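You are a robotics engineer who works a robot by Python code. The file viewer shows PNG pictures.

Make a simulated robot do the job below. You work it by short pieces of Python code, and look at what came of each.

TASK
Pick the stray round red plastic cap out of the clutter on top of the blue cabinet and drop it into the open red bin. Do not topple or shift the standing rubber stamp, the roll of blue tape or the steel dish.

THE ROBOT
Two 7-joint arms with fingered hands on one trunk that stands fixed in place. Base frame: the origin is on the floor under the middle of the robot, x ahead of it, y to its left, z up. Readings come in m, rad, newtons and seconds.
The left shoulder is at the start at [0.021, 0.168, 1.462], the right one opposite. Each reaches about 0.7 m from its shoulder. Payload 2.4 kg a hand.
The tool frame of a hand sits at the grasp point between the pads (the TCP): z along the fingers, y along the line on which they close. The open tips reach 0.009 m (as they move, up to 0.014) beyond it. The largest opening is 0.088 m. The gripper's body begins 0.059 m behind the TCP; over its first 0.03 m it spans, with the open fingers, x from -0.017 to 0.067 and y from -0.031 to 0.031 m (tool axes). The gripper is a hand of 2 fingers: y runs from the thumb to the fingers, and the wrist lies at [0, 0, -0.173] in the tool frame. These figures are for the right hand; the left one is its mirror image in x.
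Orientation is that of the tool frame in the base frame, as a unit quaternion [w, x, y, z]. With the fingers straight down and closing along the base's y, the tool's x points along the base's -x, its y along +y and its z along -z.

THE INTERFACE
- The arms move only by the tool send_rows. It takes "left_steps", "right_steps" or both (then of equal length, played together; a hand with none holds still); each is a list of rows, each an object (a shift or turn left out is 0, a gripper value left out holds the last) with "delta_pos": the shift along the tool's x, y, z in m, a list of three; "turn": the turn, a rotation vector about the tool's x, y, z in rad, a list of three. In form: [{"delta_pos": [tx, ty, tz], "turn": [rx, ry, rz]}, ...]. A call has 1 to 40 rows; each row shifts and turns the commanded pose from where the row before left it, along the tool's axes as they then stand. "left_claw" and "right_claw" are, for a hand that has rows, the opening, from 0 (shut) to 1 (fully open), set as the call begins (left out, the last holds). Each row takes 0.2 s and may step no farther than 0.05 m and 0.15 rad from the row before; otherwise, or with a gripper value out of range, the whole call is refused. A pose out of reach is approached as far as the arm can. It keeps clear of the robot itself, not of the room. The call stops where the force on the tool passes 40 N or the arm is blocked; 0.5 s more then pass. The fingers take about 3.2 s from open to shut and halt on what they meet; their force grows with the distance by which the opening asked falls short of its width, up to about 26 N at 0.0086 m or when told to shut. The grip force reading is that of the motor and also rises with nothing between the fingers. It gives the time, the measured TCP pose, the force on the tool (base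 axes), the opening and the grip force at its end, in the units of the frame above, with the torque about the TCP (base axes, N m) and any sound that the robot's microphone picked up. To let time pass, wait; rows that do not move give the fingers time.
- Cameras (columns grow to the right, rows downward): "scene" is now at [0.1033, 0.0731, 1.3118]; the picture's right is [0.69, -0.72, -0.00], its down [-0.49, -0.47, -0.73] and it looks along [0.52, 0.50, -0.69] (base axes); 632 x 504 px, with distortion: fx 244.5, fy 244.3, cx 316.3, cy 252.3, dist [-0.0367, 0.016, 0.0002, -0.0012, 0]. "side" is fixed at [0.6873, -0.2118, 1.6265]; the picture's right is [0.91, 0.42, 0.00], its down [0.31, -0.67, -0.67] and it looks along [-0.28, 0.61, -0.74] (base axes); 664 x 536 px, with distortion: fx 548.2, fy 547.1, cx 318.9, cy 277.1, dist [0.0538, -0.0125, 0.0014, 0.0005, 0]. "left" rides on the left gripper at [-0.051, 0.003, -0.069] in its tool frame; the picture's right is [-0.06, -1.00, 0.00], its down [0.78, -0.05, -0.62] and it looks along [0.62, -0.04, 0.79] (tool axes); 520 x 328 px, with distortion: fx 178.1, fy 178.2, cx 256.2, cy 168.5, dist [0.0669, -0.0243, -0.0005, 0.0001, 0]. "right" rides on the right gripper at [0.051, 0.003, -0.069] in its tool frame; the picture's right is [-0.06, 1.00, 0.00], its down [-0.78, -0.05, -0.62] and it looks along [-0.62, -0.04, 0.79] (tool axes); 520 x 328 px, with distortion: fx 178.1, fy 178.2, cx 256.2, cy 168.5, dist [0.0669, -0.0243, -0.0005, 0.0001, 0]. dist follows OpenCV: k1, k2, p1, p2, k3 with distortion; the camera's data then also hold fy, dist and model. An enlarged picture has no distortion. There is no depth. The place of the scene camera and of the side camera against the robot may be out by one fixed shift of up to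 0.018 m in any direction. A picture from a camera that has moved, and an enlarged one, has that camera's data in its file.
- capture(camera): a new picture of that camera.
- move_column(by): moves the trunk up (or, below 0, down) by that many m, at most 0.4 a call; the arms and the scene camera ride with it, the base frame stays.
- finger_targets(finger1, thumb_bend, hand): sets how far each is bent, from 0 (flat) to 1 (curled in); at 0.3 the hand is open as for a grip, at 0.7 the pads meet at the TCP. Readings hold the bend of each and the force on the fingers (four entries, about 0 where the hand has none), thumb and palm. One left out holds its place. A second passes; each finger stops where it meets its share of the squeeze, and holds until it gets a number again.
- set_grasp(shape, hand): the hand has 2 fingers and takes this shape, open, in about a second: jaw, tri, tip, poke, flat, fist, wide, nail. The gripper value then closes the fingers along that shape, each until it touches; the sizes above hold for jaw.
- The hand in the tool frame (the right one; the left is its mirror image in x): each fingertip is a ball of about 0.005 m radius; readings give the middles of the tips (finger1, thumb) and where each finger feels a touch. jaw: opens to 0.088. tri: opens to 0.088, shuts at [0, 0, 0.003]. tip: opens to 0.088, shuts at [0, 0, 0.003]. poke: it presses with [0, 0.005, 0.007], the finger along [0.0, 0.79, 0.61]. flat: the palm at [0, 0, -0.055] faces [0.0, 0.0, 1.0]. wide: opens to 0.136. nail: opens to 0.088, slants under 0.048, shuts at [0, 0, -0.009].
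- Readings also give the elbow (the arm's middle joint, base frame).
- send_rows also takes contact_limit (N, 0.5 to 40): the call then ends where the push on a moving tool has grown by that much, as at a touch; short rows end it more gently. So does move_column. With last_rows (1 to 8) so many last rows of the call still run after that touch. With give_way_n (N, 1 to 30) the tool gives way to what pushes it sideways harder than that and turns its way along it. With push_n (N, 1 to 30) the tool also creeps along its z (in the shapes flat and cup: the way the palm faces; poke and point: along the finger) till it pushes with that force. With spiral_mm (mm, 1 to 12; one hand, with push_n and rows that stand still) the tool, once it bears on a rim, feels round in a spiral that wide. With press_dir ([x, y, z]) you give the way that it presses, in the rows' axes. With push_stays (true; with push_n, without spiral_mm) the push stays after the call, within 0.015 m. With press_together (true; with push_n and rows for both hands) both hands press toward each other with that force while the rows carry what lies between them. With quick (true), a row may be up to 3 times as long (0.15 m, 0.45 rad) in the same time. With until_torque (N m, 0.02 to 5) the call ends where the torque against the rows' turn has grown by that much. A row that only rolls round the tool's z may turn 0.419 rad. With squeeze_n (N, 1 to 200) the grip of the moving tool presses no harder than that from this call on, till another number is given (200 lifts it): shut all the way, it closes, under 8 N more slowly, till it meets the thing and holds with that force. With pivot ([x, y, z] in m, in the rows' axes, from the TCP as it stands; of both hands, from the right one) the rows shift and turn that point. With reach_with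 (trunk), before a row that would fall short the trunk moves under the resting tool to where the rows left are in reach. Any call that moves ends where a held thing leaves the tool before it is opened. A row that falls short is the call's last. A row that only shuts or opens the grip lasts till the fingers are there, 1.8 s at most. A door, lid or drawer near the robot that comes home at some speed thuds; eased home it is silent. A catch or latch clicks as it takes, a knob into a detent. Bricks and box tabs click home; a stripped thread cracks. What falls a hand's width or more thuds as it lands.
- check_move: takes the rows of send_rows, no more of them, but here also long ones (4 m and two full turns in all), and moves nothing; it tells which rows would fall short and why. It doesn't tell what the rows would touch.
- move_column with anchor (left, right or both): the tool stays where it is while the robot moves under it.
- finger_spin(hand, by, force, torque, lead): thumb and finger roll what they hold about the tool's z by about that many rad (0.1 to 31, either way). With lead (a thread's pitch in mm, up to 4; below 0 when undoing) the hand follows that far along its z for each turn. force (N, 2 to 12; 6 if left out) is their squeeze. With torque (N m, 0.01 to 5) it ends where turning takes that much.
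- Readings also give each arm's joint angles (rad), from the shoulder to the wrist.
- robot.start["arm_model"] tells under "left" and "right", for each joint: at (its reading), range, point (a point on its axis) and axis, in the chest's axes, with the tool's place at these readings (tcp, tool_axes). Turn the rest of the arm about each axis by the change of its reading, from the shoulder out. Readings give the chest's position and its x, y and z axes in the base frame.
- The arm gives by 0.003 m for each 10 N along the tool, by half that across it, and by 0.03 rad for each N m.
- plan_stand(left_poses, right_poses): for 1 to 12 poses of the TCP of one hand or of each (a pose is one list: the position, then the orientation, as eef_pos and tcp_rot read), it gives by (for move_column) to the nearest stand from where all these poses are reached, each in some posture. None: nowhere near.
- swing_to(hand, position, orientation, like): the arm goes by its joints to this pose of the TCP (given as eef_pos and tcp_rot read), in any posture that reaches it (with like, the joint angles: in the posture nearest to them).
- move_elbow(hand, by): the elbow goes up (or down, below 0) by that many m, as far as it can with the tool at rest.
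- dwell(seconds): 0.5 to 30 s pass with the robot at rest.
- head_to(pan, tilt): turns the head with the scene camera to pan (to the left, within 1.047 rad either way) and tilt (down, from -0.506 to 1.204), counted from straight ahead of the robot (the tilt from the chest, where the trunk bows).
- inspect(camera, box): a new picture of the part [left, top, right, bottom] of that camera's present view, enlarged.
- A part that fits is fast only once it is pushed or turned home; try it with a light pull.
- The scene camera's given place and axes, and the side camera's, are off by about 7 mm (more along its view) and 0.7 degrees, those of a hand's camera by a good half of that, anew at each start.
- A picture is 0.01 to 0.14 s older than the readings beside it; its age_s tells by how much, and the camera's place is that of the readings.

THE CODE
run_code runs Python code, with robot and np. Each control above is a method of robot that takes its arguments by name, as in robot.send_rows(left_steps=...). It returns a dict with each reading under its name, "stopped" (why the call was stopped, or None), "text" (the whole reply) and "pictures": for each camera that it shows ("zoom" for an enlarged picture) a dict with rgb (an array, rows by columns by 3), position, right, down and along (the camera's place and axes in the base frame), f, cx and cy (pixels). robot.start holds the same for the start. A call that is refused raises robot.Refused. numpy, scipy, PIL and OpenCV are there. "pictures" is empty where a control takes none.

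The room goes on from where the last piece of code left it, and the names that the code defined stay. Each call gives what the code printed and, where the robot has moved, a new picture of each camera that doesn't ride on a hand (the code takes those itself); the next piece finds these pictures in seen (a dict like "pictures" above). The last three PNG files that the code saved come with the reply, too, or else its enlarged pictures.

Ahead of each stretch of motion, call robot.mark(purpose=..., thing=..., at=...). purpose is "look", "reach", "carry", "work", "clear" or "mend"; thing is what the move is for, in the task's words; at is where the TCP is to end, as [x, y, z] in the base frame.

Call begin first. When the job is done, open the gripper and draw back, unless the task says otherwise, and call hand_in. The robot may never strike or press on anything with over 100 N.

Request:
begin()

```text
The code runs in /workdir/runs/start0.
time_s: 0.0
left_eef_pos: [0.2857, 0.3762, 1.2221]
left_tcp_rot: [0.0, 0.0, 1.0, -0.001]
left_ft_force: [-1.0, 0.5, -0.3]
left_ft_torque: [-0.04, -0.01, 0.0]
left_gripper_width: 0.0879
left_finger_force: 0.1
left_shape: jaw
left_bend: [0.3, 0.3]
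left_finger forces: [0.1, 0.1, 0.1, 0.0, 0.1, 0.1]
left_fingertips: [[-0.0002, 0.0487, 0.0025], [0.0001, -0.0494, 0.0027]]
left_joint angles: [-0.239, 1.602, -0.019, 1.939, -1.641, 1.314, -1.19]
left_elbow: [0.0494, 0.4355, 1.4625]
right_eef_pos: [0.3505, 0.0711, 1.2352]
right_tcp_rot: [0.0, -0.001, 1.0, -0.001]
right_ft_force: [-0.2, 0.2, 0.8]
right_ft_torque: [-0.02, -0.03, 0.0]
right_gripper_width: 0.088
right_finger_force: 0.1
right_shape: jaw
right_bend: [0.3, 0.3]
right_finger forces: [0.0, 0.0, 0.0, 0.0, 0.0, 0.0]
right_fingertips: [[0.0005, 0.0489, 0.0041], [0.0003, -0.0491, 0.0024]]
right_joint angles: [1.374, 0.127, -1.518, 1.573, 1.37, -1.597, -0.134]
right_elbow: [0.2846, -0.1736, 1.4074]
trunk travel left (down, up): [-0.691, 0.159]
chest position: [0.0045, 0.0031, 1.4613]
chest axes: [[1.0, 0.0004, -0.0059], [-0.0004, 1.0, -0.0019], [0.0059, 0.0019, 1.0]]
head pan, tilt: [0.764, 0.752]
at 0 s; pictures: scene, side
```

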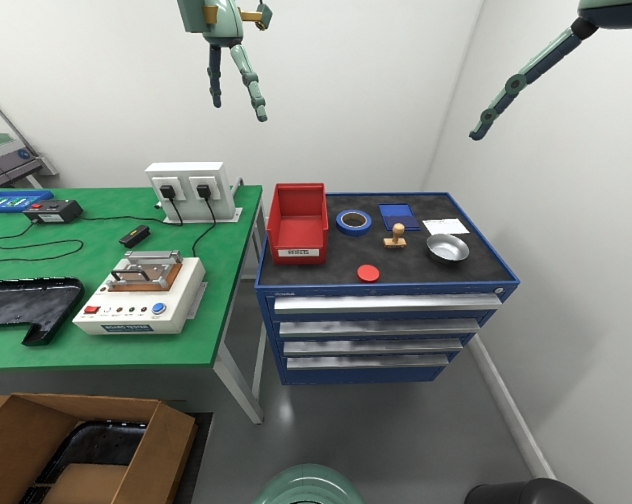

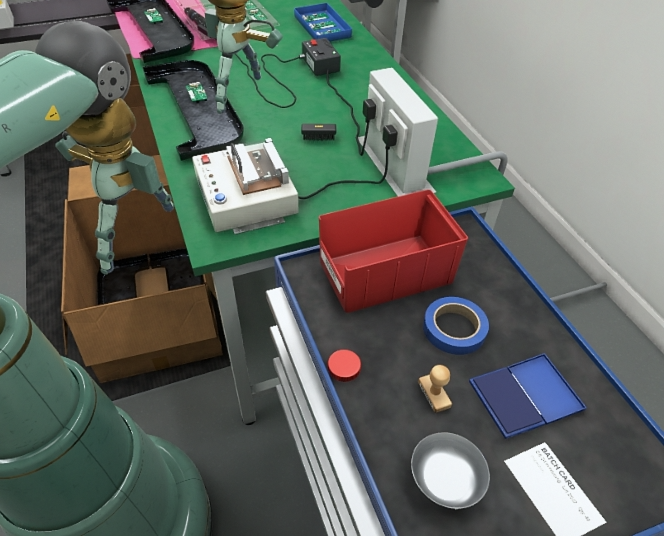

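```python
print(robot.start.keys())
for k,v in robot.start['pictures'].items():
    print(k,{a:b for a,b in v.items() if a!='rgb'})
z1=robot.inspect(camera='scene',box=[340,250,400,298])
z2=robot.inspect(camera='side',box=[305,333,385,397])
for z in (z1,z2):
    print(z['text'])
    print({a:(b if a!='rgb' else b.shape) for a,b in z['pictures']['zoom'].items()})
print(robot.start['arm_model'])
```

```text
dict_keys(['stopped', 'text', 'time_s', 'left_eef_pos', 'left_tcp_rot', 'left_ft_force', 'left_ft_torque', 'left_gripper_width', 'left_finger_force', 'left_shape', 'left_bend', 'left_finger forces', 'left_fingertips', 'left_joint angles', 'left_elbow', 'right_eef_pos', 'right_tcp_rot', 'right_ft_force', 'right_ft_torque', 'right_gripper_width', 'right_finger_force', 'right_shape', 'right_bend', 'right_finger forces', 'right_fingertips', 'right_joint angles', 'right_elbow', 'trunk travel left (down, up)', 'chest position', 'chest axes', 'head pan, tilt', 'pictures', 'arm_model'])
scene {'position': array([0.1033, 0.0731, 1.3118]), 'right': array([ 6.929e-01, -7.211e-01, -6.000e-04]), 'down': array([-0.4948, -0.4749, -0.7278]), 'along': array([ 0.5245,  0.5045, -0.6858]), 'f': 244.5, 'cx': 316.3, 'cy': 252.3, 'fy': 244.3, 'dist': array([-0.0367,  0.016 ,  0.0002, -0.0012,  0.    ]), 'model': 'radial', 'age_s': 0.113}
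right {'position': array([0.2989, 0.0741, 1.3029]), 'right': array([ 0.0608,  0.9981, -0.0016]), 'down': array([ 0.784 , -0.0467,  0.6191]), 'along': array([ 0.6179, -0.0389, -0.7853]), 'f': 178.1, 'cx': 256.2, 'cy': 168.5, 'fy': 178.2, 'dist': array([ 0.0669, -0.0243, -0.0005,  0.0001,  0.    ]), 'model': 'radial', 'age_s': 0.115}
left {'position': array([0.3378, 0.3798, 1.2919]), 'right': array([ 0.0611, -0.9981,  0.0011]), 'down': array([-0.783 , -0.0472,  0.6202]), 'along': array([-0.619 , -0.0388, -0.7844]), 'f': 178.1, 'cx': 256.2, 'cy': 168.5, 'fy': 178.2, 'dist': array([ 0.0669, -0.0243, -0.0005,  0.0001,  0.    ]), 'model': 'radial', 'age_s': 0.106}
side {'position': array([ 0.6873, -0.2118,  1.6265]), 'right': array([0.9067, 0.4217, 0.    ]), 'down': array([ 0.3129, -0.6727, -0.6705]), 'along': array([-0.2828,  0.608 , -0.7419]), 'f': 548.2, 'cx': 318.9, 'cy': 277.1, 'fy': 547.1, 'dist': array([ 0.0538, -0.0125,  0.0014,  0.0005,  0.    ]), 'model': 'radial', 'age_s': 0.098}
10.43 times; it has an f, cx and cy of its own
{'position': array([0.1033, 0.0731, 1.3118]), 'right': array([ 6.929e-01, -7.211e-01, -6.000e-04]), 'down': array([-0.4948, -0.4749, -0.7278]), 'along': array([ 0.5245,  0.5045, -0.6858]), 'f': 2551.1, 'cx': -247.3, 'cy': 23.9, 'age_s': 0.113, 'rgb': (504, 632, 3)}
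8.31 times; it has an f, cx and cy of its own
{'position': array([ 0.6873, -0.2118,  1.6265]), 'right': array([0.9067, 0.4217, 0.    ]), 'down': array([ 0.3129, -0.6727, -0.6705]), 'along': array([-0.2828,  0.608 , -0.7419]), 'f': 4556.6, 'cx': 115.6, 'cy': -462.0, 'age_s': 0.098, 'rgb': (536, 664, 3)}
{'left': {'at': [-0.23998, 1.60151, -0.01937, 1.93889, -1.63974, 1.31441, -1.19014], 'range': [[-1.15192, 2.96706], [-0.40143, 2.56563], [-2.56563, 2.56563], [0.03491, 2.51327], [-2.86234, 2.86234], [-2.00713, 2.00713], [-3.00197, 3.00197]], 'point': [[0.016, 0.101, 0.0006], [0.016, 0.1651, 0.0007], [0.0166, 0.2462, 0.0033], [0.0445, 0.4354, 0.0023], [0.1261, 0.4324, -0.0192], [0.2789, 0.3715, -0.0613], [0.2793, 0.3717, -0.1163]], 'axis': [[0.0, -1.0, -0.0019], [0.972, 0.0004, -0.2349], [-0.0072, -0.9995, -0.0316], [-0.2535, 0.0324, -0.9668], [-0.8999, 0.3586, 0.248], [0.3713, 0.9285, 0.005], [-0.0072, -0.0025, 1.0]], 'slides': [False, False, False, False, False, False, False], 'tcp': [0.2801, 0.372, -0.2344], 'tool_axes': [[-1.0, -0.0001, -0.0072], [-0.0001, 1.0, 0.0025], [0.0072, 0.0025, -1.0]]}, 'right': {'at': [1.3734, 0.12758, -1.51791, 1.57202, 1.37008, -1.59663, -0.13491], 'range': [[-1.15192, 2.96706], [-0.40143, 2.56563], [-2.56563, 2.56563], [0.03491, 2.51327], [-2.86234, 2.86234], [-2.00713, 2.00713], [-3.00197, 3.00197]], 'point': [[0.016, -0.1065, 0.0002], [0.016, -0.1705, 0.0001], [0.0949, -0.1808, -0.0155], [0.2828, -0.1776, -0.0511], [0.3203, -0.102, -0.054], [0.3429, 0.0662, -0.049], [0.3434, 0.0663, -0.104]], 'axis': [[0.0, -1.0, -0.0019], [-0.1934, 0.0018, -0.9811], [0.9731, -0.1268, -0.1921], [0.1866, -0.0542, 0.9809], [0.1336, 0.9906, 0.0294], [0.991, -0.1339, 0.0074], [0.0078, 0.0025, -1.0]], 'slides': [False, False, False, False, False, False, False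], 'tcp': [0.3443, 0.0666, -0.2221], 'tool_axes': [[-1.0, -0.0006, -0.0078], [-0.0007, 1.0, 0.0025], [0.0078, 0.0025, -1.0]]}}
at 0 s; pictures: 002_zoom.png, 003_zoom.png
```

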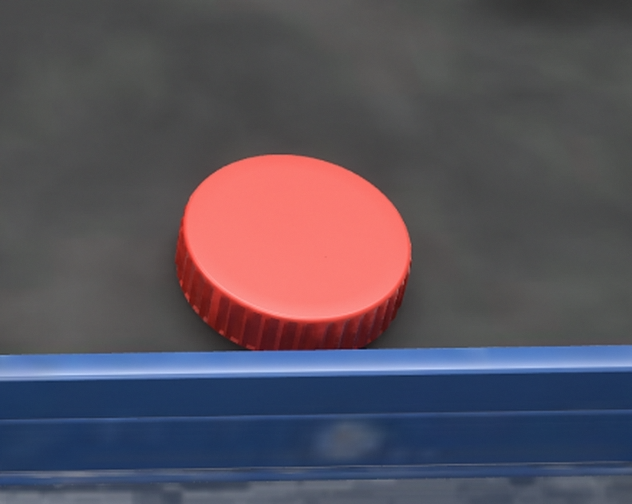

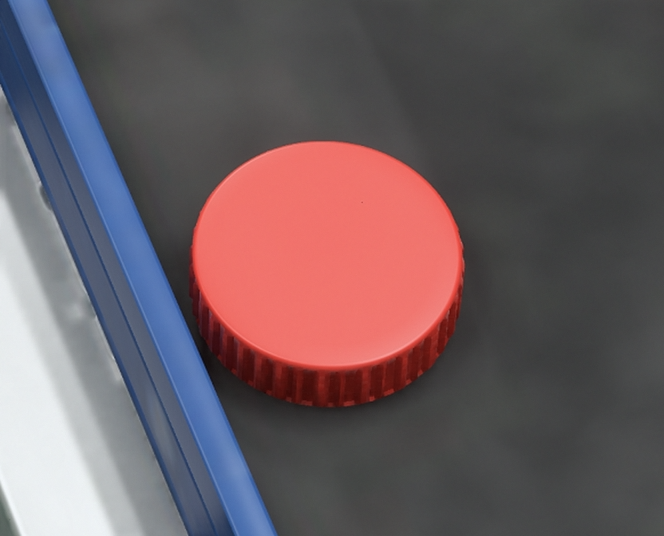

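```python
import cv2
from PIL import Image
from scipy.spatial.transform import Rotation as R
def ray(p,u,v):
    if 'dist' in p:
        K=np.array([[p['f'],0,p['cx']],[0,p['fy'],p['cy']],[0,0,1]])
        x,y=cv2.undistortPoints(np.array([[[u,v]]],float),K,np.array(p['dist']))[0,0]
    else:
        x=(u-p['cx'])/p['f']; y=(v-p['cy'])/p['f']
    d=x*np.array(p['right'])+y*np.array(p['down'])+np.array(p['along'])
    return np.array(p['position']),d/np.linalg.norm(d)
def tri(*rs):
    A=np.zeros((3,3));b=np.zeros(3)
    for o,d in rs:
        M=np.eye(3)-np.outer(d,d);A+=M;b+=M@o
    x=np.linalg.solve(A,b)
    return x,[round(float(np.linalg.norm(np.cross(x-o,d))),4) for o,d in rs]
def onz(r,z):
    o,d=r;return o+d*(z-o[2])/d[2]
def proj(p,X):
    X=np.atleast_2d(X)-p['position']
    c=np.stack([X@p['right'],X@p['down'],X@p['along']],1)
    K=np.array([[p['f'],0,p['cx']],[0,p.get('fy',p['f']),p['cy']],[0,0,1]])
    return cv2.projectPoints(c,np.zeros(3),np.zeros(3),K,np.array(p.get('dist',np.zeros(5)),float))[0][:,0]
np.set_printoptions(precision=4,suppress=True)
a=z1['pictures']['zoom'];b=z2['pictures']['zoom']
cap,e=tri(ray(a,296,238),ray(b,328,255));print(cap,e)
for p,pts in ((a,[(182,230),(411,248),(282,154),(310,322)]),(b,[(193,258),(463,255),(325,141),(330,370)])):
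    q=[onz(ray(p,*t),cap[2]) for t in pts]; print(np.linalg.norm(q[0]-q[1]),np.linalg.norm(q[2]-q[3]))
z3=robot.inspect(camera='scene',box=[245,170,405,300])['pictures']['zoom']
z4=robot.inspect(camera='side',box=[260,180,520,390])['pictures']['zoom']
rc=robot.capture(camera='right')['pictures']['right']
Image.fromarray(z3['rgb']).resize((1264,1008),Image.LANCZOS).save('a.png')
Image.fromarray(z4['rgb']).resize((1328,1072),Image.LANCZOS).save('b.png')
Image.fromarray(rc['rgb']).resize((1040,656),Image.LANCZOS).save('c.png')
```

```text
[0.5082 0.2743 0.8334] [0.0019, 0.0019]
0.056842600874973545 0.05654616594787664
0.055465984911006065 0.055521655853024425
at 0 s; pictures: a.png, b.png, c.png
```

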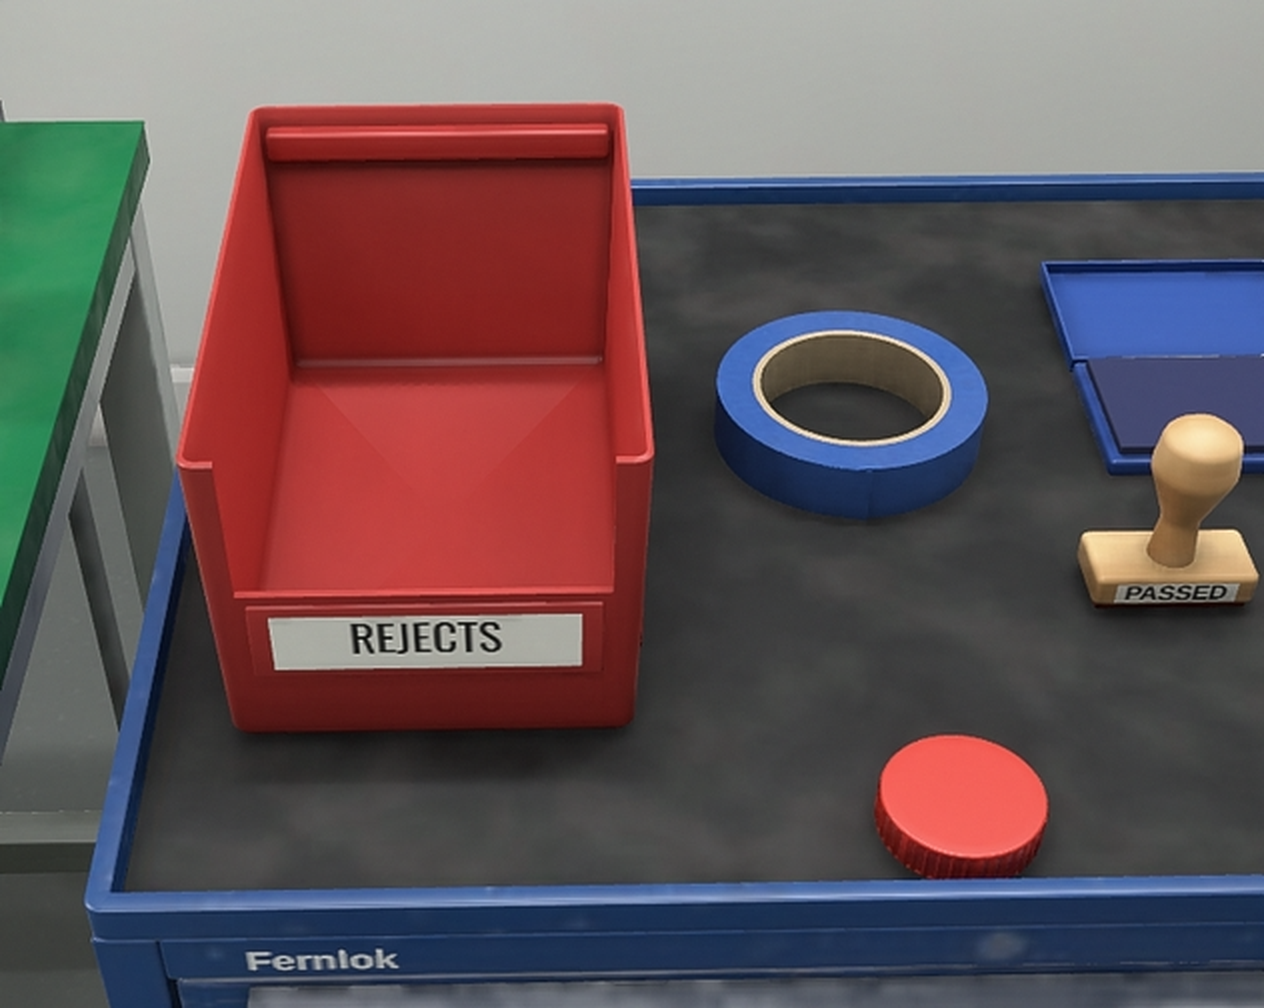

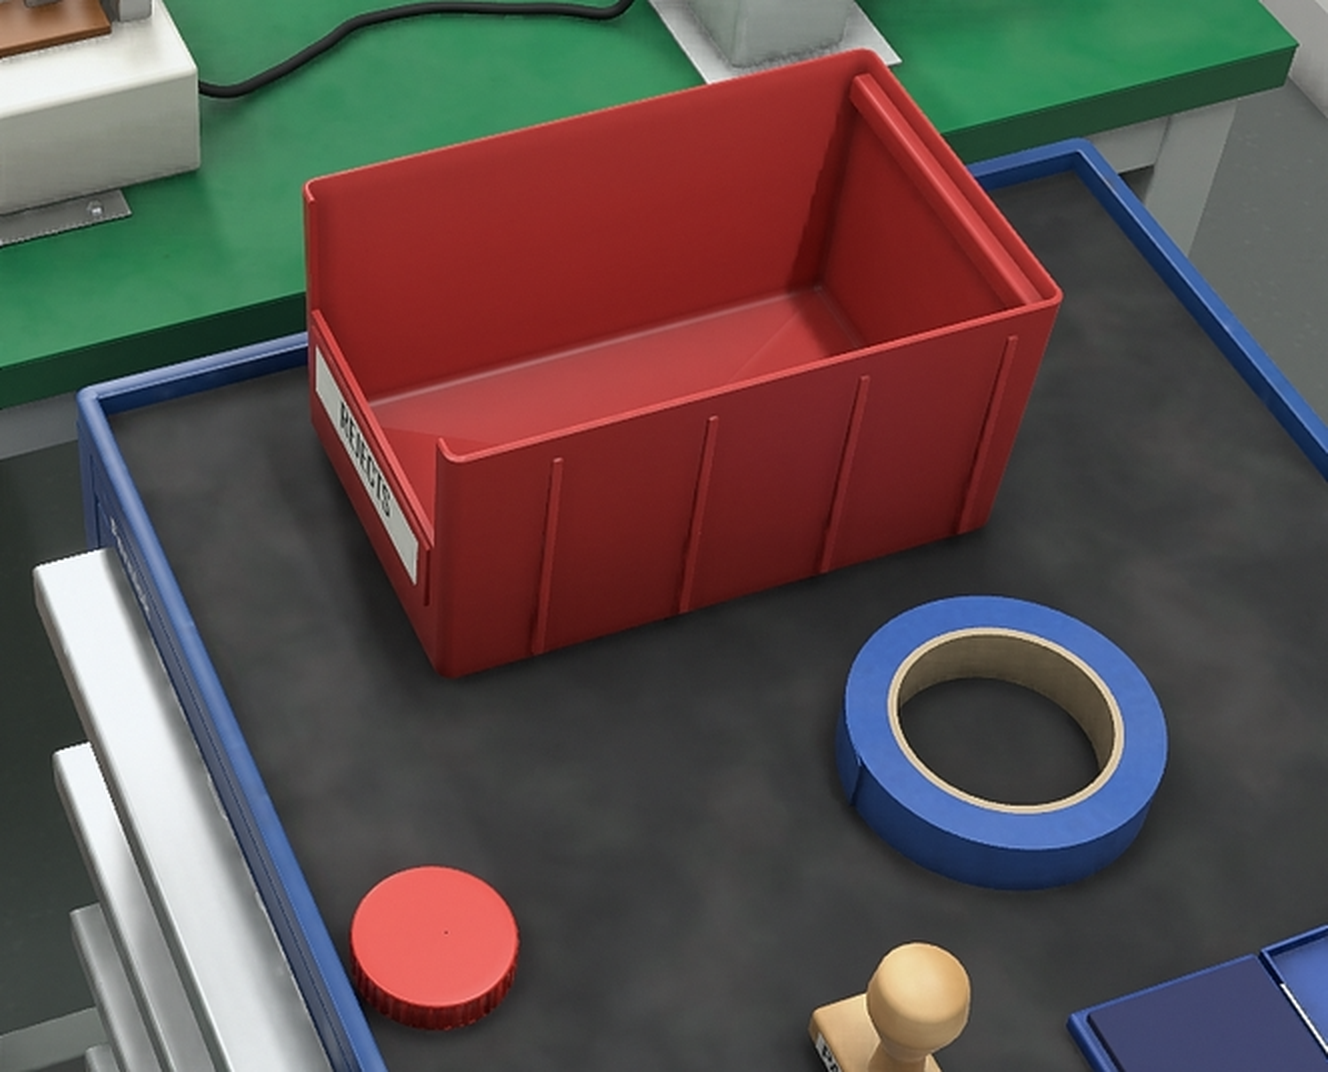

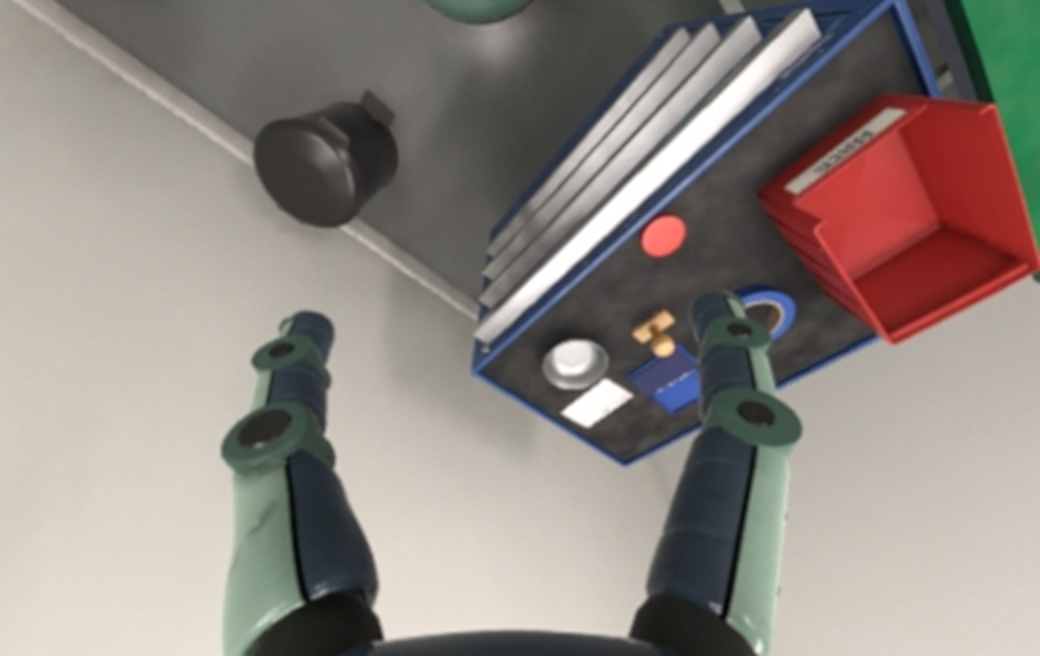

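```python
def T(s,d): 
    return tri(ray(z3,s[0]/2,s[1]/2),ray(z4,d[0]/2,d[1]/2))
P={'binFL':((180,462),(305,182)),'binFR':((652,460),(455,462)),'binBL':((253,107),(868,48)),'binBR':((622,104),(1062,297)),
'binFRbot':((632,724),(447,677)),'cabFL':((90,905),(82,392)),'tape':((852,388),(1006,720)),'stamp':((1198,450),(919,993))}
W={}
for k,(s,d) in P.items():
    W[k],e=T(s,d);print(k,W[k],e)
zr=robot.inspect(camera='right',box=[300,98,364,138])['pictures']['zoom']
print({k:v for k,v in zr.items() if k!='rgb'})
# lip
zl=W['cabFL'][2]
L=[onz(ray(z3,u/2,v/2),zl) for u,v in [(120,893),(1260,875),(120,908),(1260,890)]];print(L)
L2=[onz(ray(z4,u/2,v/2),zl) for u,v in [(100,405),(385,1070)]];print(L2)
for A in (L,L2):
    d=A[1]-A[0];d/=np.linalg.norm(d);print(d,np.degrees(np.arctan2(d[1],d[0])),np.cross(d,cap-A[0])[2])
# cap height
o=onz(ray(b,332,372),cap[2]); 
for h in (0.012,0.014,0.016,0.018,0.02): print(h,proj(b,o-[0,0,h]))
lc=robot.capture(camera='left')['pictures']['left']
Image.fromarray(lc['rgb']).resize((1040,656),Image.LANCZOS).save('c.png')
Image.fromarray(zr['rgb']).save('a.png')
```

```text
binFL [0.3611 0.4903 0.9419] [0.0, 0.0]
binFR [0.4658 0.3828 0.9427] [0.0007, 0.0007]
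binBL [0.5249 0.6524 0.9434] [0.0015, 0.0015]
binBR [0.6286 0.5443 0.9456] [0.0005, 0.0005]
binFRbot [0.4652 0.3877 0.8203] [0.002, 0.002]
cabFL [0.2773 0.4581 0.8234] [0.0014, 0.0014]
tape [0.6572 0.4365 0.8445] [0.0004, 0.0004]
stamp [0.663  0.2869 0.8877] [0.0002, 0.0002]
{'position': array([0.2989, 0.0741, 1.3029]), 'right': array([ 0.0608,  0.9981, -0.0016]), 'down': array([ 0.784 , -0.0467,  0.6191]), 'along': array([ 0.6179, -0.0389, -0.7853]), 'f': 1469.2, 'cx': -353.3, 'cy': 573.0, 'age_s': 0.115}
[array([0.2868, 0.4533, 0.8234]), array([0.5553, 0.1846, 0.8234]), array([0.283 , 0.4481, 0.8234]), array([0.5495, 0.1814, 0.8234])]
[array([0.2868, 0.4565, 0.8234]), array([0.5114, 0.2288, 0.8234])]
[ 0.7069 -0.7073  0.    ] -45.01295104869316 0.03009768619737216
[ 0.7023 -0.7119  0.    ] -45.38646538115888 0.02965482342925657
0.012 [[329.8246 403.331 ]]
0.014 [[329.4819 408.5337]]
0.016 [[329.1404 413.7199]]
0.018 [[328.7999 418.8895]]
0.02 [[328.4605 424.0427]]
at 0 s; pictures: c.png, a.png
```

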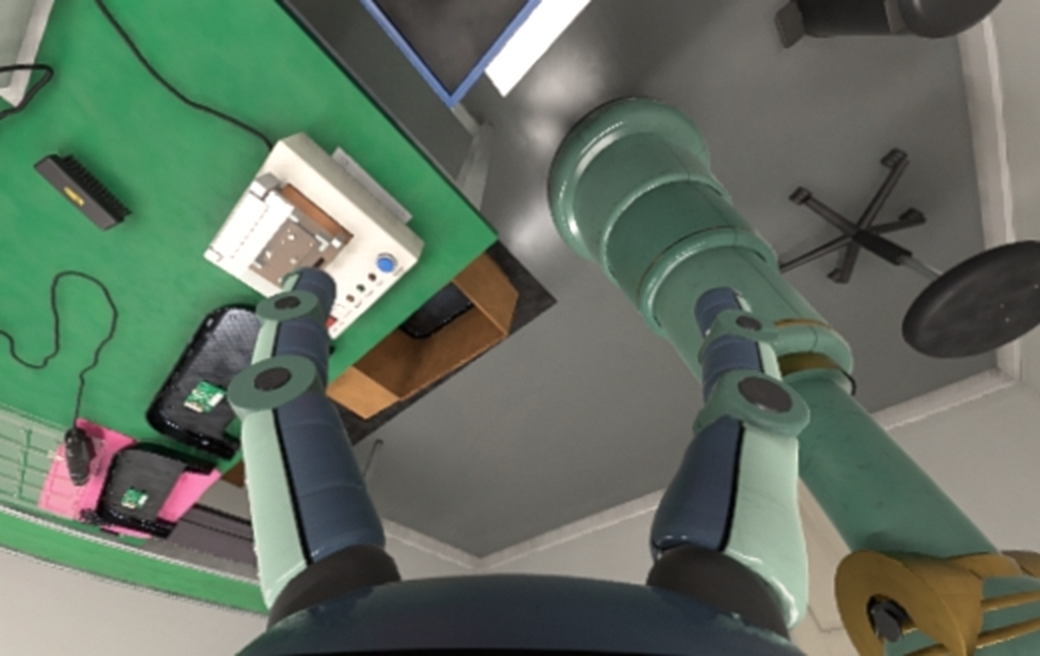

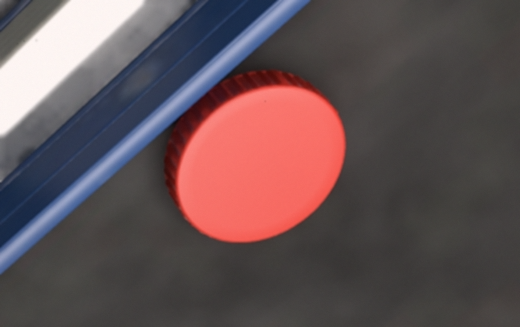

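```python
c3,e=tri(ray(a,296,238),ray(b,328,255),ray(zr,261,163));print(c3,e)
print(tri(ray(b,328,255),ray(zr,261,163)), onz(ray(zr,261,163),cap[2]))
def q2R(q): return R.from_quat([q[1],q[2],q[3],q[0]])
def R2q(r):
    x,y,z,w=r.as_quat();return [float(w),float(x),float(y),float(z)]
R0=q2R([0,0,1,0]); Rg=R.from_euler('z',45,degrees=True)*R0
print(Rg.as_matrix())
back=np.array([1,1,0])/2**.5; lft=np.array([-1,1,0])/2**.5
binF=(W['binFL']+W['binFR'])/2; binC=(W['binFL']+W['binFR']+W['binBL']+W['binBR'])/4
print(binF,binC)
dp=binF+back*0.09
poses=[[*cap[:2],0.90],[*cap[:2],0.828],[*cap[:2],0.99],[*dp[:2],0.99],[*dp[:2],0.86]]
poses=[[float(x) for x in p]+R2q(Rg) for p in poses]
print(robot.plan_stand(left_poses=poses)['text'])
for p in poses: print(p[:3],robot.plan_stand(left_poses=[p])['text'])
h1=robot.inspect(camera='scene',box=[150,0,310,128])
h2=robot.inspect(camera='side',box=[20,90,250,280])
```

```text
[0.5079 0.2714 0.8333] [0.0012, 0.0045, 0.0052]
(array([0.508 , 0.2698, 0.8357]), [0.0048, 0.0048]) [0.5068 0.2658 0.8334]
[[-0.7071 -0.7071  0.    ]
 [-0.7071  0.7071  0.    ]
 [-0.      0.     -1.    ]]
[0.4134 0.4365 0.9423] [0.4951 0.5175 0.9434]
by: None
[0.5081757029287971, 0.2743288071670533, 0.9] by: -0.4
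[0.5081757029287971, 0.2743288071670533, 0.828] by: -0.5
[0.5081757029287971, 0.2743288071670533, 0.99] by: -0.3
[0.47705927292686523, 0.5001709315976318, 0.99] by: None
[0.47705927292686523, 0.5001709315976318, 0.86] by: None
at 0 s; pictures: scene, side, 015_zoom.png, 016_zoom.png
```

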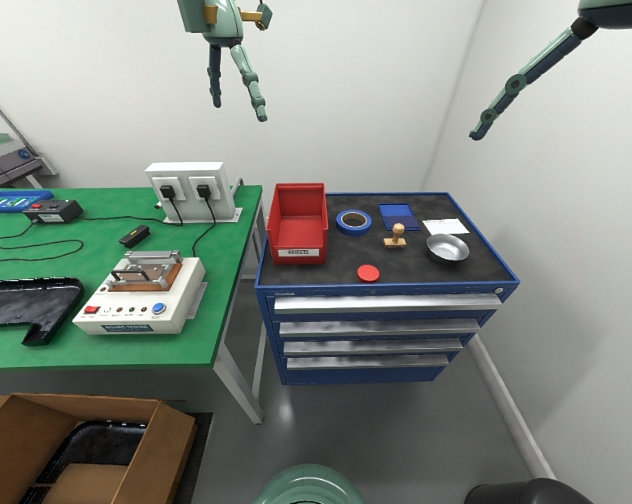

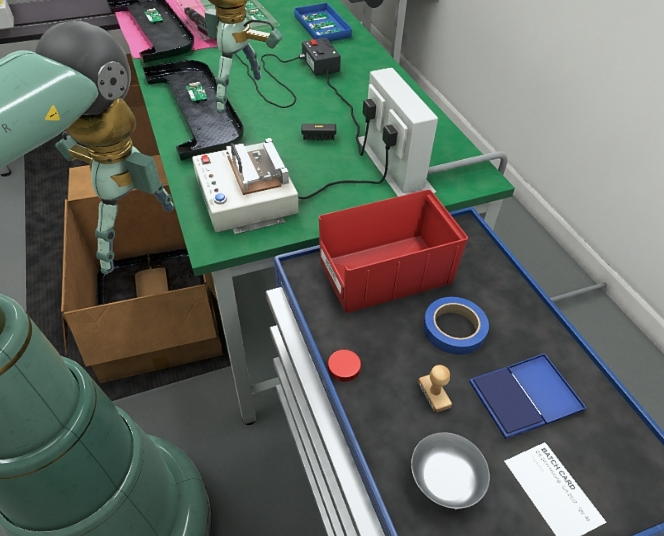

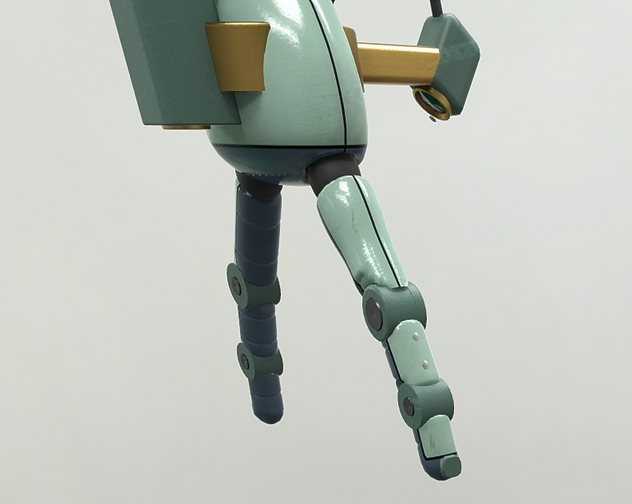

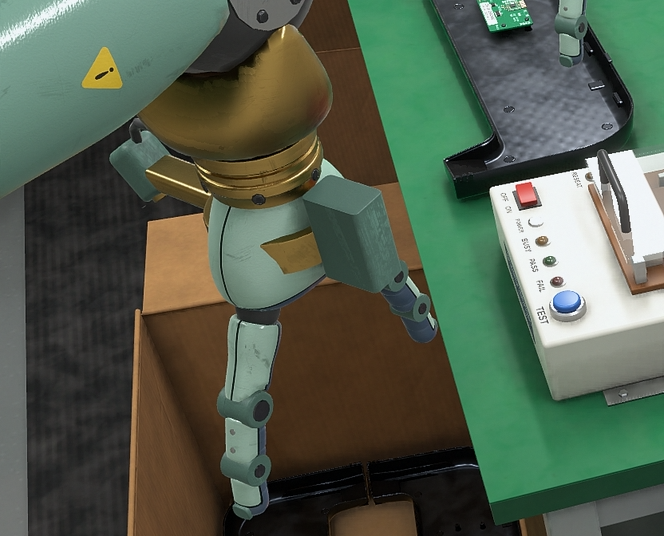

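```python
def Rt(t): return Rg*R.from_euler('y',-t,degrees=True)
print(Rt(30).as_matrix())
for t in (15,20,25,30,35,40):
    zt=Rt(t).as_matrix()[:,2]
    g=np.array([*cap[:2],0.828])
    ps=[g-0.08*zt,g,[*cap[:2],0.99],[*(binF+back*0.06)[:2],0.99],[*(binF+back*0.11)[:2],0.87]]
    poses=[[float(x) for x in p]+R2q(Rt(t)) for p in ps]
    print(t,robot.plan_stand(left_poses=poses)['text'],[robot.plan_stand(left_poses=[p])['text'] for p in poses])
h3=robot.inspect(camera='side',box=[170,0,315,117])
print(T((612,590),(430,545)),T((236,595),(314,312)))
```

```text
[[-0.6124 -0.7071  0.3536]
 [-0.6124  0.7071  0.3536]
 [-0.5     0.     -0.866 ]]
15 by: None ['by: -0.4', 'by: -0.5', 'by: -0.3', 'by: -0.3', 'by: None']
20 by: -0.5 ['by: -0.4', 'by: -0.5', 'by: -0.3', 'by: -0.3', 'by: -0.5']
25 by: -0.4 ['by: -0.3', 'by: -0.4', 'by: -0.3', 'by: -0.3', 'by: -0.5']
30 by: -0.4 ['by: -0.3', 'by: -0.4', 'by: -0.3', 'by: -0.3', 'by: -0.5']
35 by: -0.4 ['by: -0.3', 'by: -0.4', 'by: -0.3', 'by: -0.4', 'by: -0.5']
40 by: -0.5 ['by: -0.3', 'by: -0.4', 'by: -0.3', 'by: -0.3', 'by: -0.5']
(array([0.4558, 0.3895, 0.8891]), [0.0006, 0.0006]) (array([0.3685, 0.4822, 0.8854]), [0.0002, 0.0002])
at 0 s; pictures: scene, side, 054_zoom.png
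```

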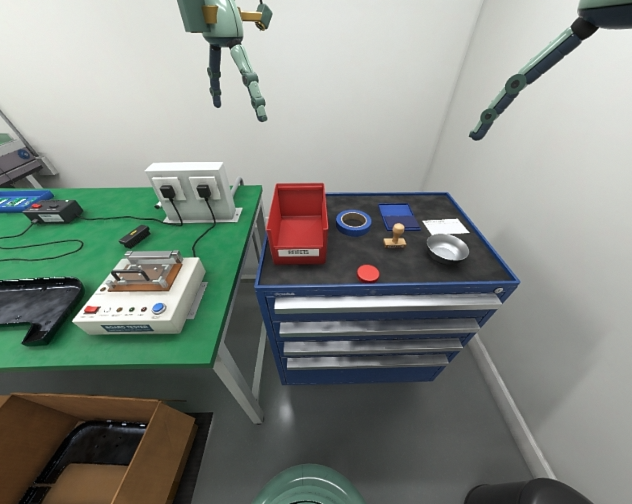

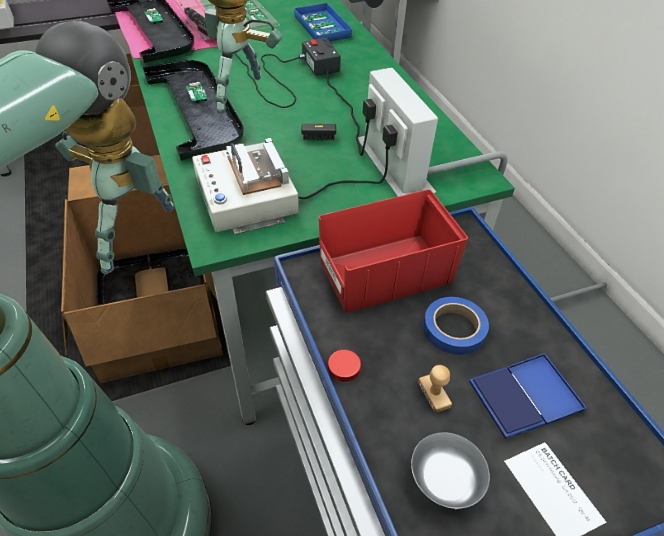

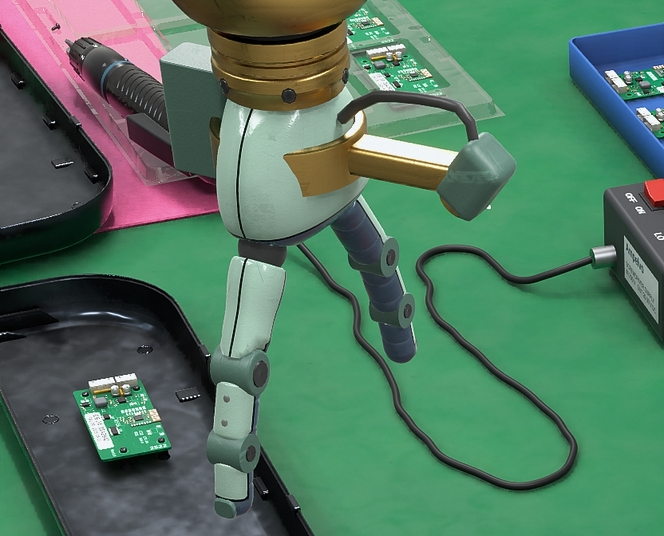

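```python
S=robot.start
def tipsW(r,h):
    Rr=q2R(r[h+'_tcp_rot']);return [np.array(r[h+'_eef_pos'])+Rr.apply(t) for t in r[h+'_fingertips']]
H1=h1['pictures']['zoom'];H2=h2['pictures']['zoom'];H3=h3['pictures']['zoom']
print('scene L',proj(H1,tipsW(S,'left')),'seen ~ (267,408),(438,463)')
print('side R',proj(H2,tipsW(S,'right')),'seen ~ (424,328),(248,502)')
print('side L',proj(H3,tipsW(S,'left')),'seen ~ (400,346),(232,499)')
print(tipsW(S,'left'),tri(ray(H1,267,408),ray(H3,400,346)),tri(ray(H1,438,463),ray(H3,232,499)))
sc=S['pictures']['scene'];sd=S['pictures']['side']
print('table corner',tri(ray(sc,213,363),ray(sd,192,269)),'button',tri(ray(sc,159,307),ray(sd,219,197)))
def rows_to(p0,r0,way,step=0.035,ang=0.12):
    rows=[];p=np.array(p0,float);r=r0
    for p1,r1 in way:
        p1=np.array(p1,float);rv=(r.inv()*r1).as_rotvec()
        n=max(1,int(np.ceil(max(np.linalg.norm(p1-p)/step,np.linalg.norm(rv)/ang))))
        ps,rs=p.copy(),r
        for i in range(1,n+1):
            pn=ps+(p1-ps)*i/n;rn=rs*R.from_rotvec(rv*i/n)
            rows.append({'delta_pos':r.inv().apply(pn-p).tolist(),'turn':(r.inv()*rn).as_rotvec().tolist()});p,r=pn,rn
    return rows
tilt=28;Rk=Rt(tilt);zt=Rk.as_matrix()[:,2]
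g=np.array([0.508,0.271,0.828]);pre=g-0.085*zt;print(pre)
for dz in (0.40,0.44):
    rows=rows_to(S['left_eef_pos'],q2R(S['left_tcp_rot']),[(pre+[0,0,dz],Rk),(g+[0,0,dz],Rk),(np.array([0.47,0.26,0.98+dz]),Rk),(np.array([*(binF+back*0.03)[:2],0.99+dz]),Rk),(np.array([*(binF+back*0.105)[:2],0.875+dz]),Rk)])
    print(dz,len(rows),robot.check_move(left_steps=rows)['text'])
```

```text
scene L [[298.2433 455.839 ]
 [466.1153 516.3811]] seen ~ (267,408),(438,463)
side R [[410.0903 360.9748]
 [239.6433 531.5839]] seen ~ (424,328),(248,502)
side L [[381.2376 383.9726]
 [215.5204 537.1847]] seen ~ (400,346),(232,499)
[array([0.2859, 0.4249, 1.2195]), array([0.2856, 0.3268, 1.2195])] (array([0.2861, 0.4372, 1.23  ]), [0.0031, 0.0031]) (array([0.2864, 0.3367, 1.23  ]), [0.0027, 0.0027])
table corner (array([0.1051, 0.3946, 0.7678]), [0.0036, 0.0036]) button (array([0.0816, 0.5603, 0.8352]), [0.0012, 0.0012])
[0.4798 0.2428 0.9031]
0.4 26 every row is in reach
left fingertips at the last pose, as now bent (base frame): [[0.452, 0.546, 1.276], [0.522, 0.476, 1.275]]
0.44 26 every row is in reach
left fingertips at the last pose, as now bent (base frame): [[0.452, 0.546, 1.316], [0.522, 0.476, 1.315]]
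at 0 s; pictures: scene, side
```

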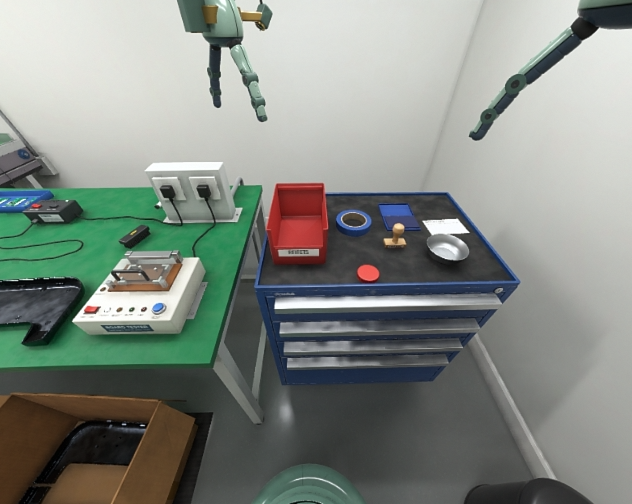

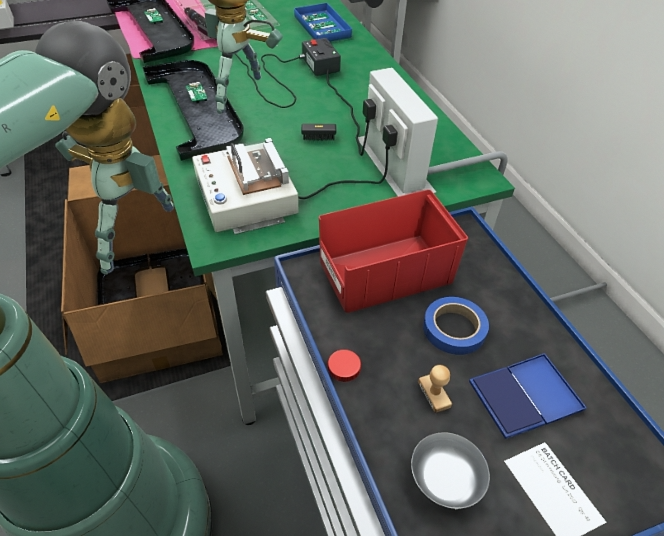

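```python
off=np.array([0,-0.010,-0.010])
g=np.array([0.508,0.2645,0.818]);pre=g+[-0.012,-0.012,0.078]
rows=rows_to(S['left_eef_pos'],q2R(S['left_tcp_rot']),[(pre+[0,0,0.40],Rk)])
ck=robot.check_move(left_steps=rows)['text'];print(ck)
assert 'every row' in ck
robot.mark(purpose='reach',thing='red plastic cap',at=pre.tolist())
r=robot.send_rows(left_steps=rows);print(r['stopped'],r['left_eef_pos'],r['left_elbow'],r['chest position'],r['right_eef_pos'])
assert r['stopped'] is None and np.linalg.norm(np.array(r['left_eef_pos'])-pre-[0,0,0.4])<0.01
r=robot.move_column(by=-0.40);print(r['text'])
lc=robot.capture(camera='left')['pictures']['left']
Image.fromarray(lc['rgb']).resize((1040,656),Image.LANCZOS).save('c.png')
```

```text
every row is in reach
left fingertips at the last pose, as now bent (base frame): [[0.46, 0.288, 1.296], [0.53, 0.218, 1.296]]
None [0.4949, 0.2519, 1.2999] [0.2305, 0.326, 1.3922] [0.0056, 0.003, 1.4617] [0.3506, 0.071, 1.2354]
time_s: 8.2
left_eef_pos: [0.4943, 0.252, 0.8979]
left_tcp_rot: [0.225, -0.371, 0.896, 0.094]
left_ft_force: [-0.1, -0.5, 0.4]
left_ft_torque: [-0.03, 0.01, 0.01]
left_gripper_width: 0.0879
left_finger_force: 0.1
left_shape: jaw
left_bend: [0.3, 0.3]
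left_finger forces: [0.0, 0.0, 0.0, 0.0, 0.0, 0.0]
left_fingertips: [[-0.0002, 0.0487, 0.0025], [0.0001, -0.0494, 0.0027]]
left_joint angles: [1.328, 0.824, -1.087, 1.712, -2.297, 1.787, -0.098]
left_elbow: [0.2436, 0.3492, 1.0003]
right_eef_pos: [0.352, 0.0707, 0.837]
right_tcp_rot: [0.0, -0.001, 1.0, -0.001]
right_ft_force: [0.9, -0.1, 0.5]
right_ft_torque: [-0.03, 0.03, 0.0]
right_gripper_width: 0.088
right_finger_force: 0.1
right_shape: jaw
right_bend: [0.3, 0.3]
right_finger forces: [0.0, 0.0, 0.0, 0.0, 0.1, 0.0]
right_fingertips: [[0.0005, 0.0489, 0.0041], [-0.0008, -0.0499, 0.003]]
right_joint angles: [1.265, 0.108, -1.286, 1.71, 1.166, -1.841, -0.087]
right_elbow: [0.3007, -0.1702, 0.9552]
trunk travel left (down, up): [-0.291, 0.559]
chest position: [0.0345, 0.0014, 1.0629]
chest axes: [[0.9923, -0.0002, -0.1237], [0.0, 1.0, -0.0012], [0.1237, 0.0012, 0.9923]]
head pan, tilt: [0.764, 0.752]
at 8 s; pictures: scene, side, c.png
```

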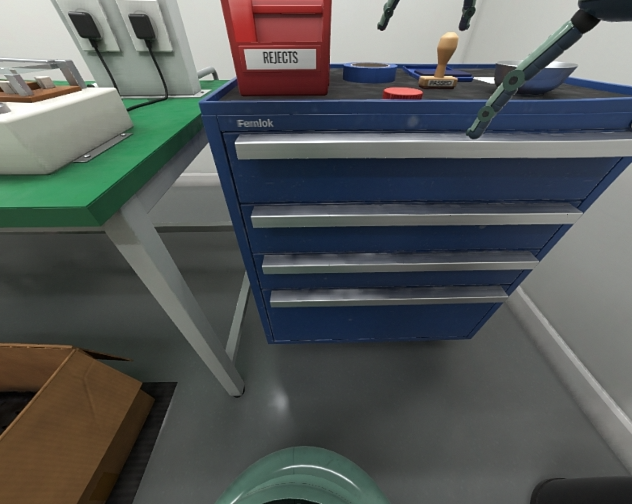

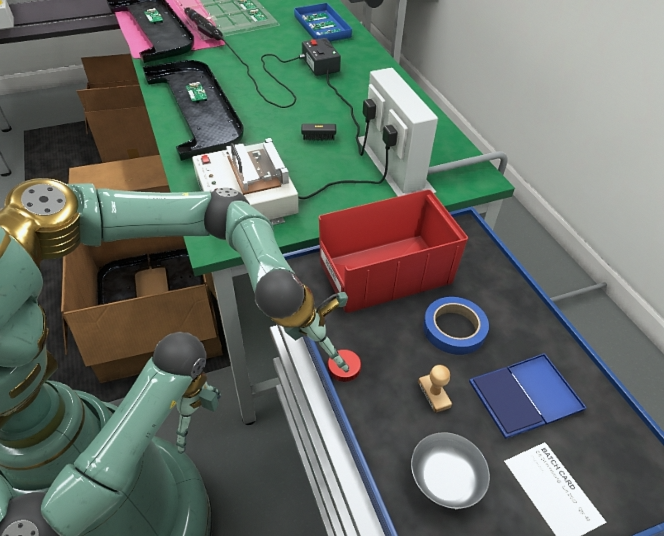

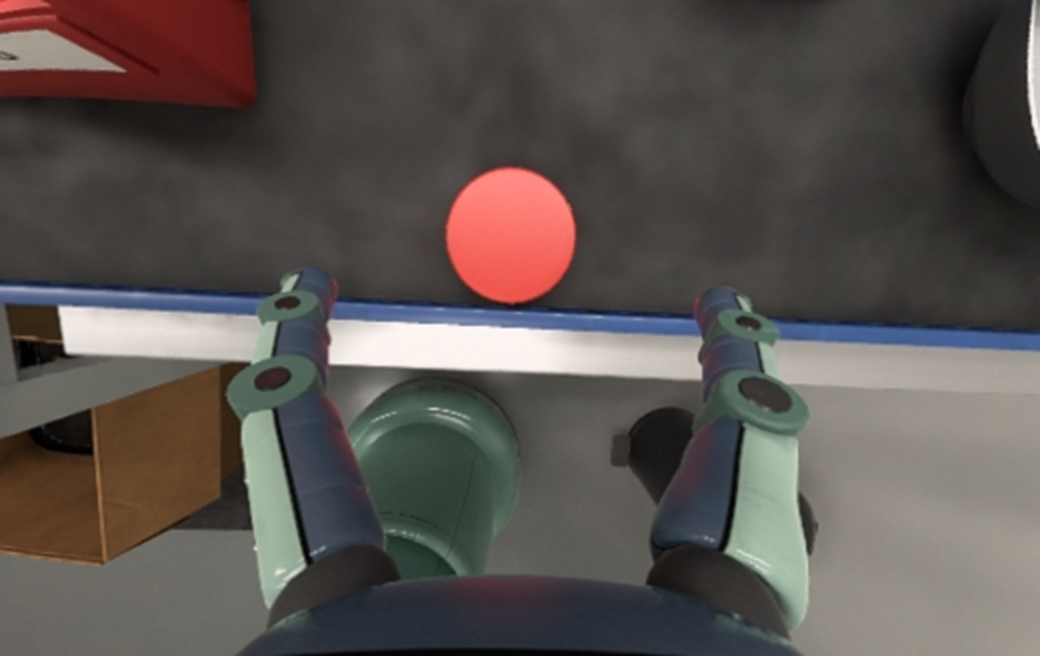

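```python
zl_=robot.inspect(camera='left',box=[186,74,326,162])['pictures']['zoom']
zs=robot.inspect(camera='scene',box=[350,0,495,116])['pictures']['zoom']
zd=robot.inspect(camera='side',box=[285,300,400,393])['pictures']['zoom']
print({k:v for k,v in zs.items() if k!='rgb'})
tw=tipsW(r,'left');print(tw)
print('scene',proj(zs,tw)*2,'side',proj(zd,tw),'left',proj(lc,tw)*2)
im=zl_['rgb'].astype(int);m=((im[...,0]-im[...,1])>60).astype(np.uint8)
cn=max(cv2.findContours(m,cv2.RETR_EXTERNAL,cv2.CHAIN_APPROX_NONE)[0],key=cv2.contourArea)[:,0]
for z in (0.815,0.82,0.825,0.83,0.835):
    Q=np.array([onz(ray(zl_,u,v),z)[:2] for u,v in cn]);s=np.linalg.lstsq(np.c_[2*Q,np.ones(len(Q))],(Q**2).sum(1),rcond=None)[0]
    print(z,s[:2],2*np.sqrt(s[2]+s[0]**2+s[1]**2))
Image.fromarray(zs['rgb']).resize((1264,1008),Image.LANCZOS).save('a.png')
Image.fromarray(zd['rgb']).save('b.png');Image.fromarray(zl_['rgb']).save('c.png')
```

```text
{'position': array([0.1106, 0.0717, 0.9105]), 'right': array([ 0.6926, -0.7214, -0.0019]), 'down': array([-0.496 , -0.4742, -0.7274]), 'along': array([ 0.5238,  0.5047, -0.6862]), 'f': 1025.0, 'cx': -139.9, 'cy': 1082.4, 'age_s': 0.114}
[array([0.4608, 0.2874, 0.8959]), array([0.5301, 0.2179, 0.8954])]
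scene [[309.9915 365.6898]
 [968.7444 367.555 ]] side [[214.0673 157.3872]
 [340.4642 435.0487]] left [[306.267  300.8424]
 [712.2662 323.3459]]
0.815 [0.5133 0.2708] 0.0584933098930042
0.82 [0.5129 0.2706] 0.05675036263756287
0.825 [0.5125 0.2703] 0.05500741538210341
0.83 [0.5121 0.27  ] 0.05326446812664593
0.835 [0.5116 0.2697] 0.051521520871176084
at 8 s; pictures: a.png, b.png, c.png
```

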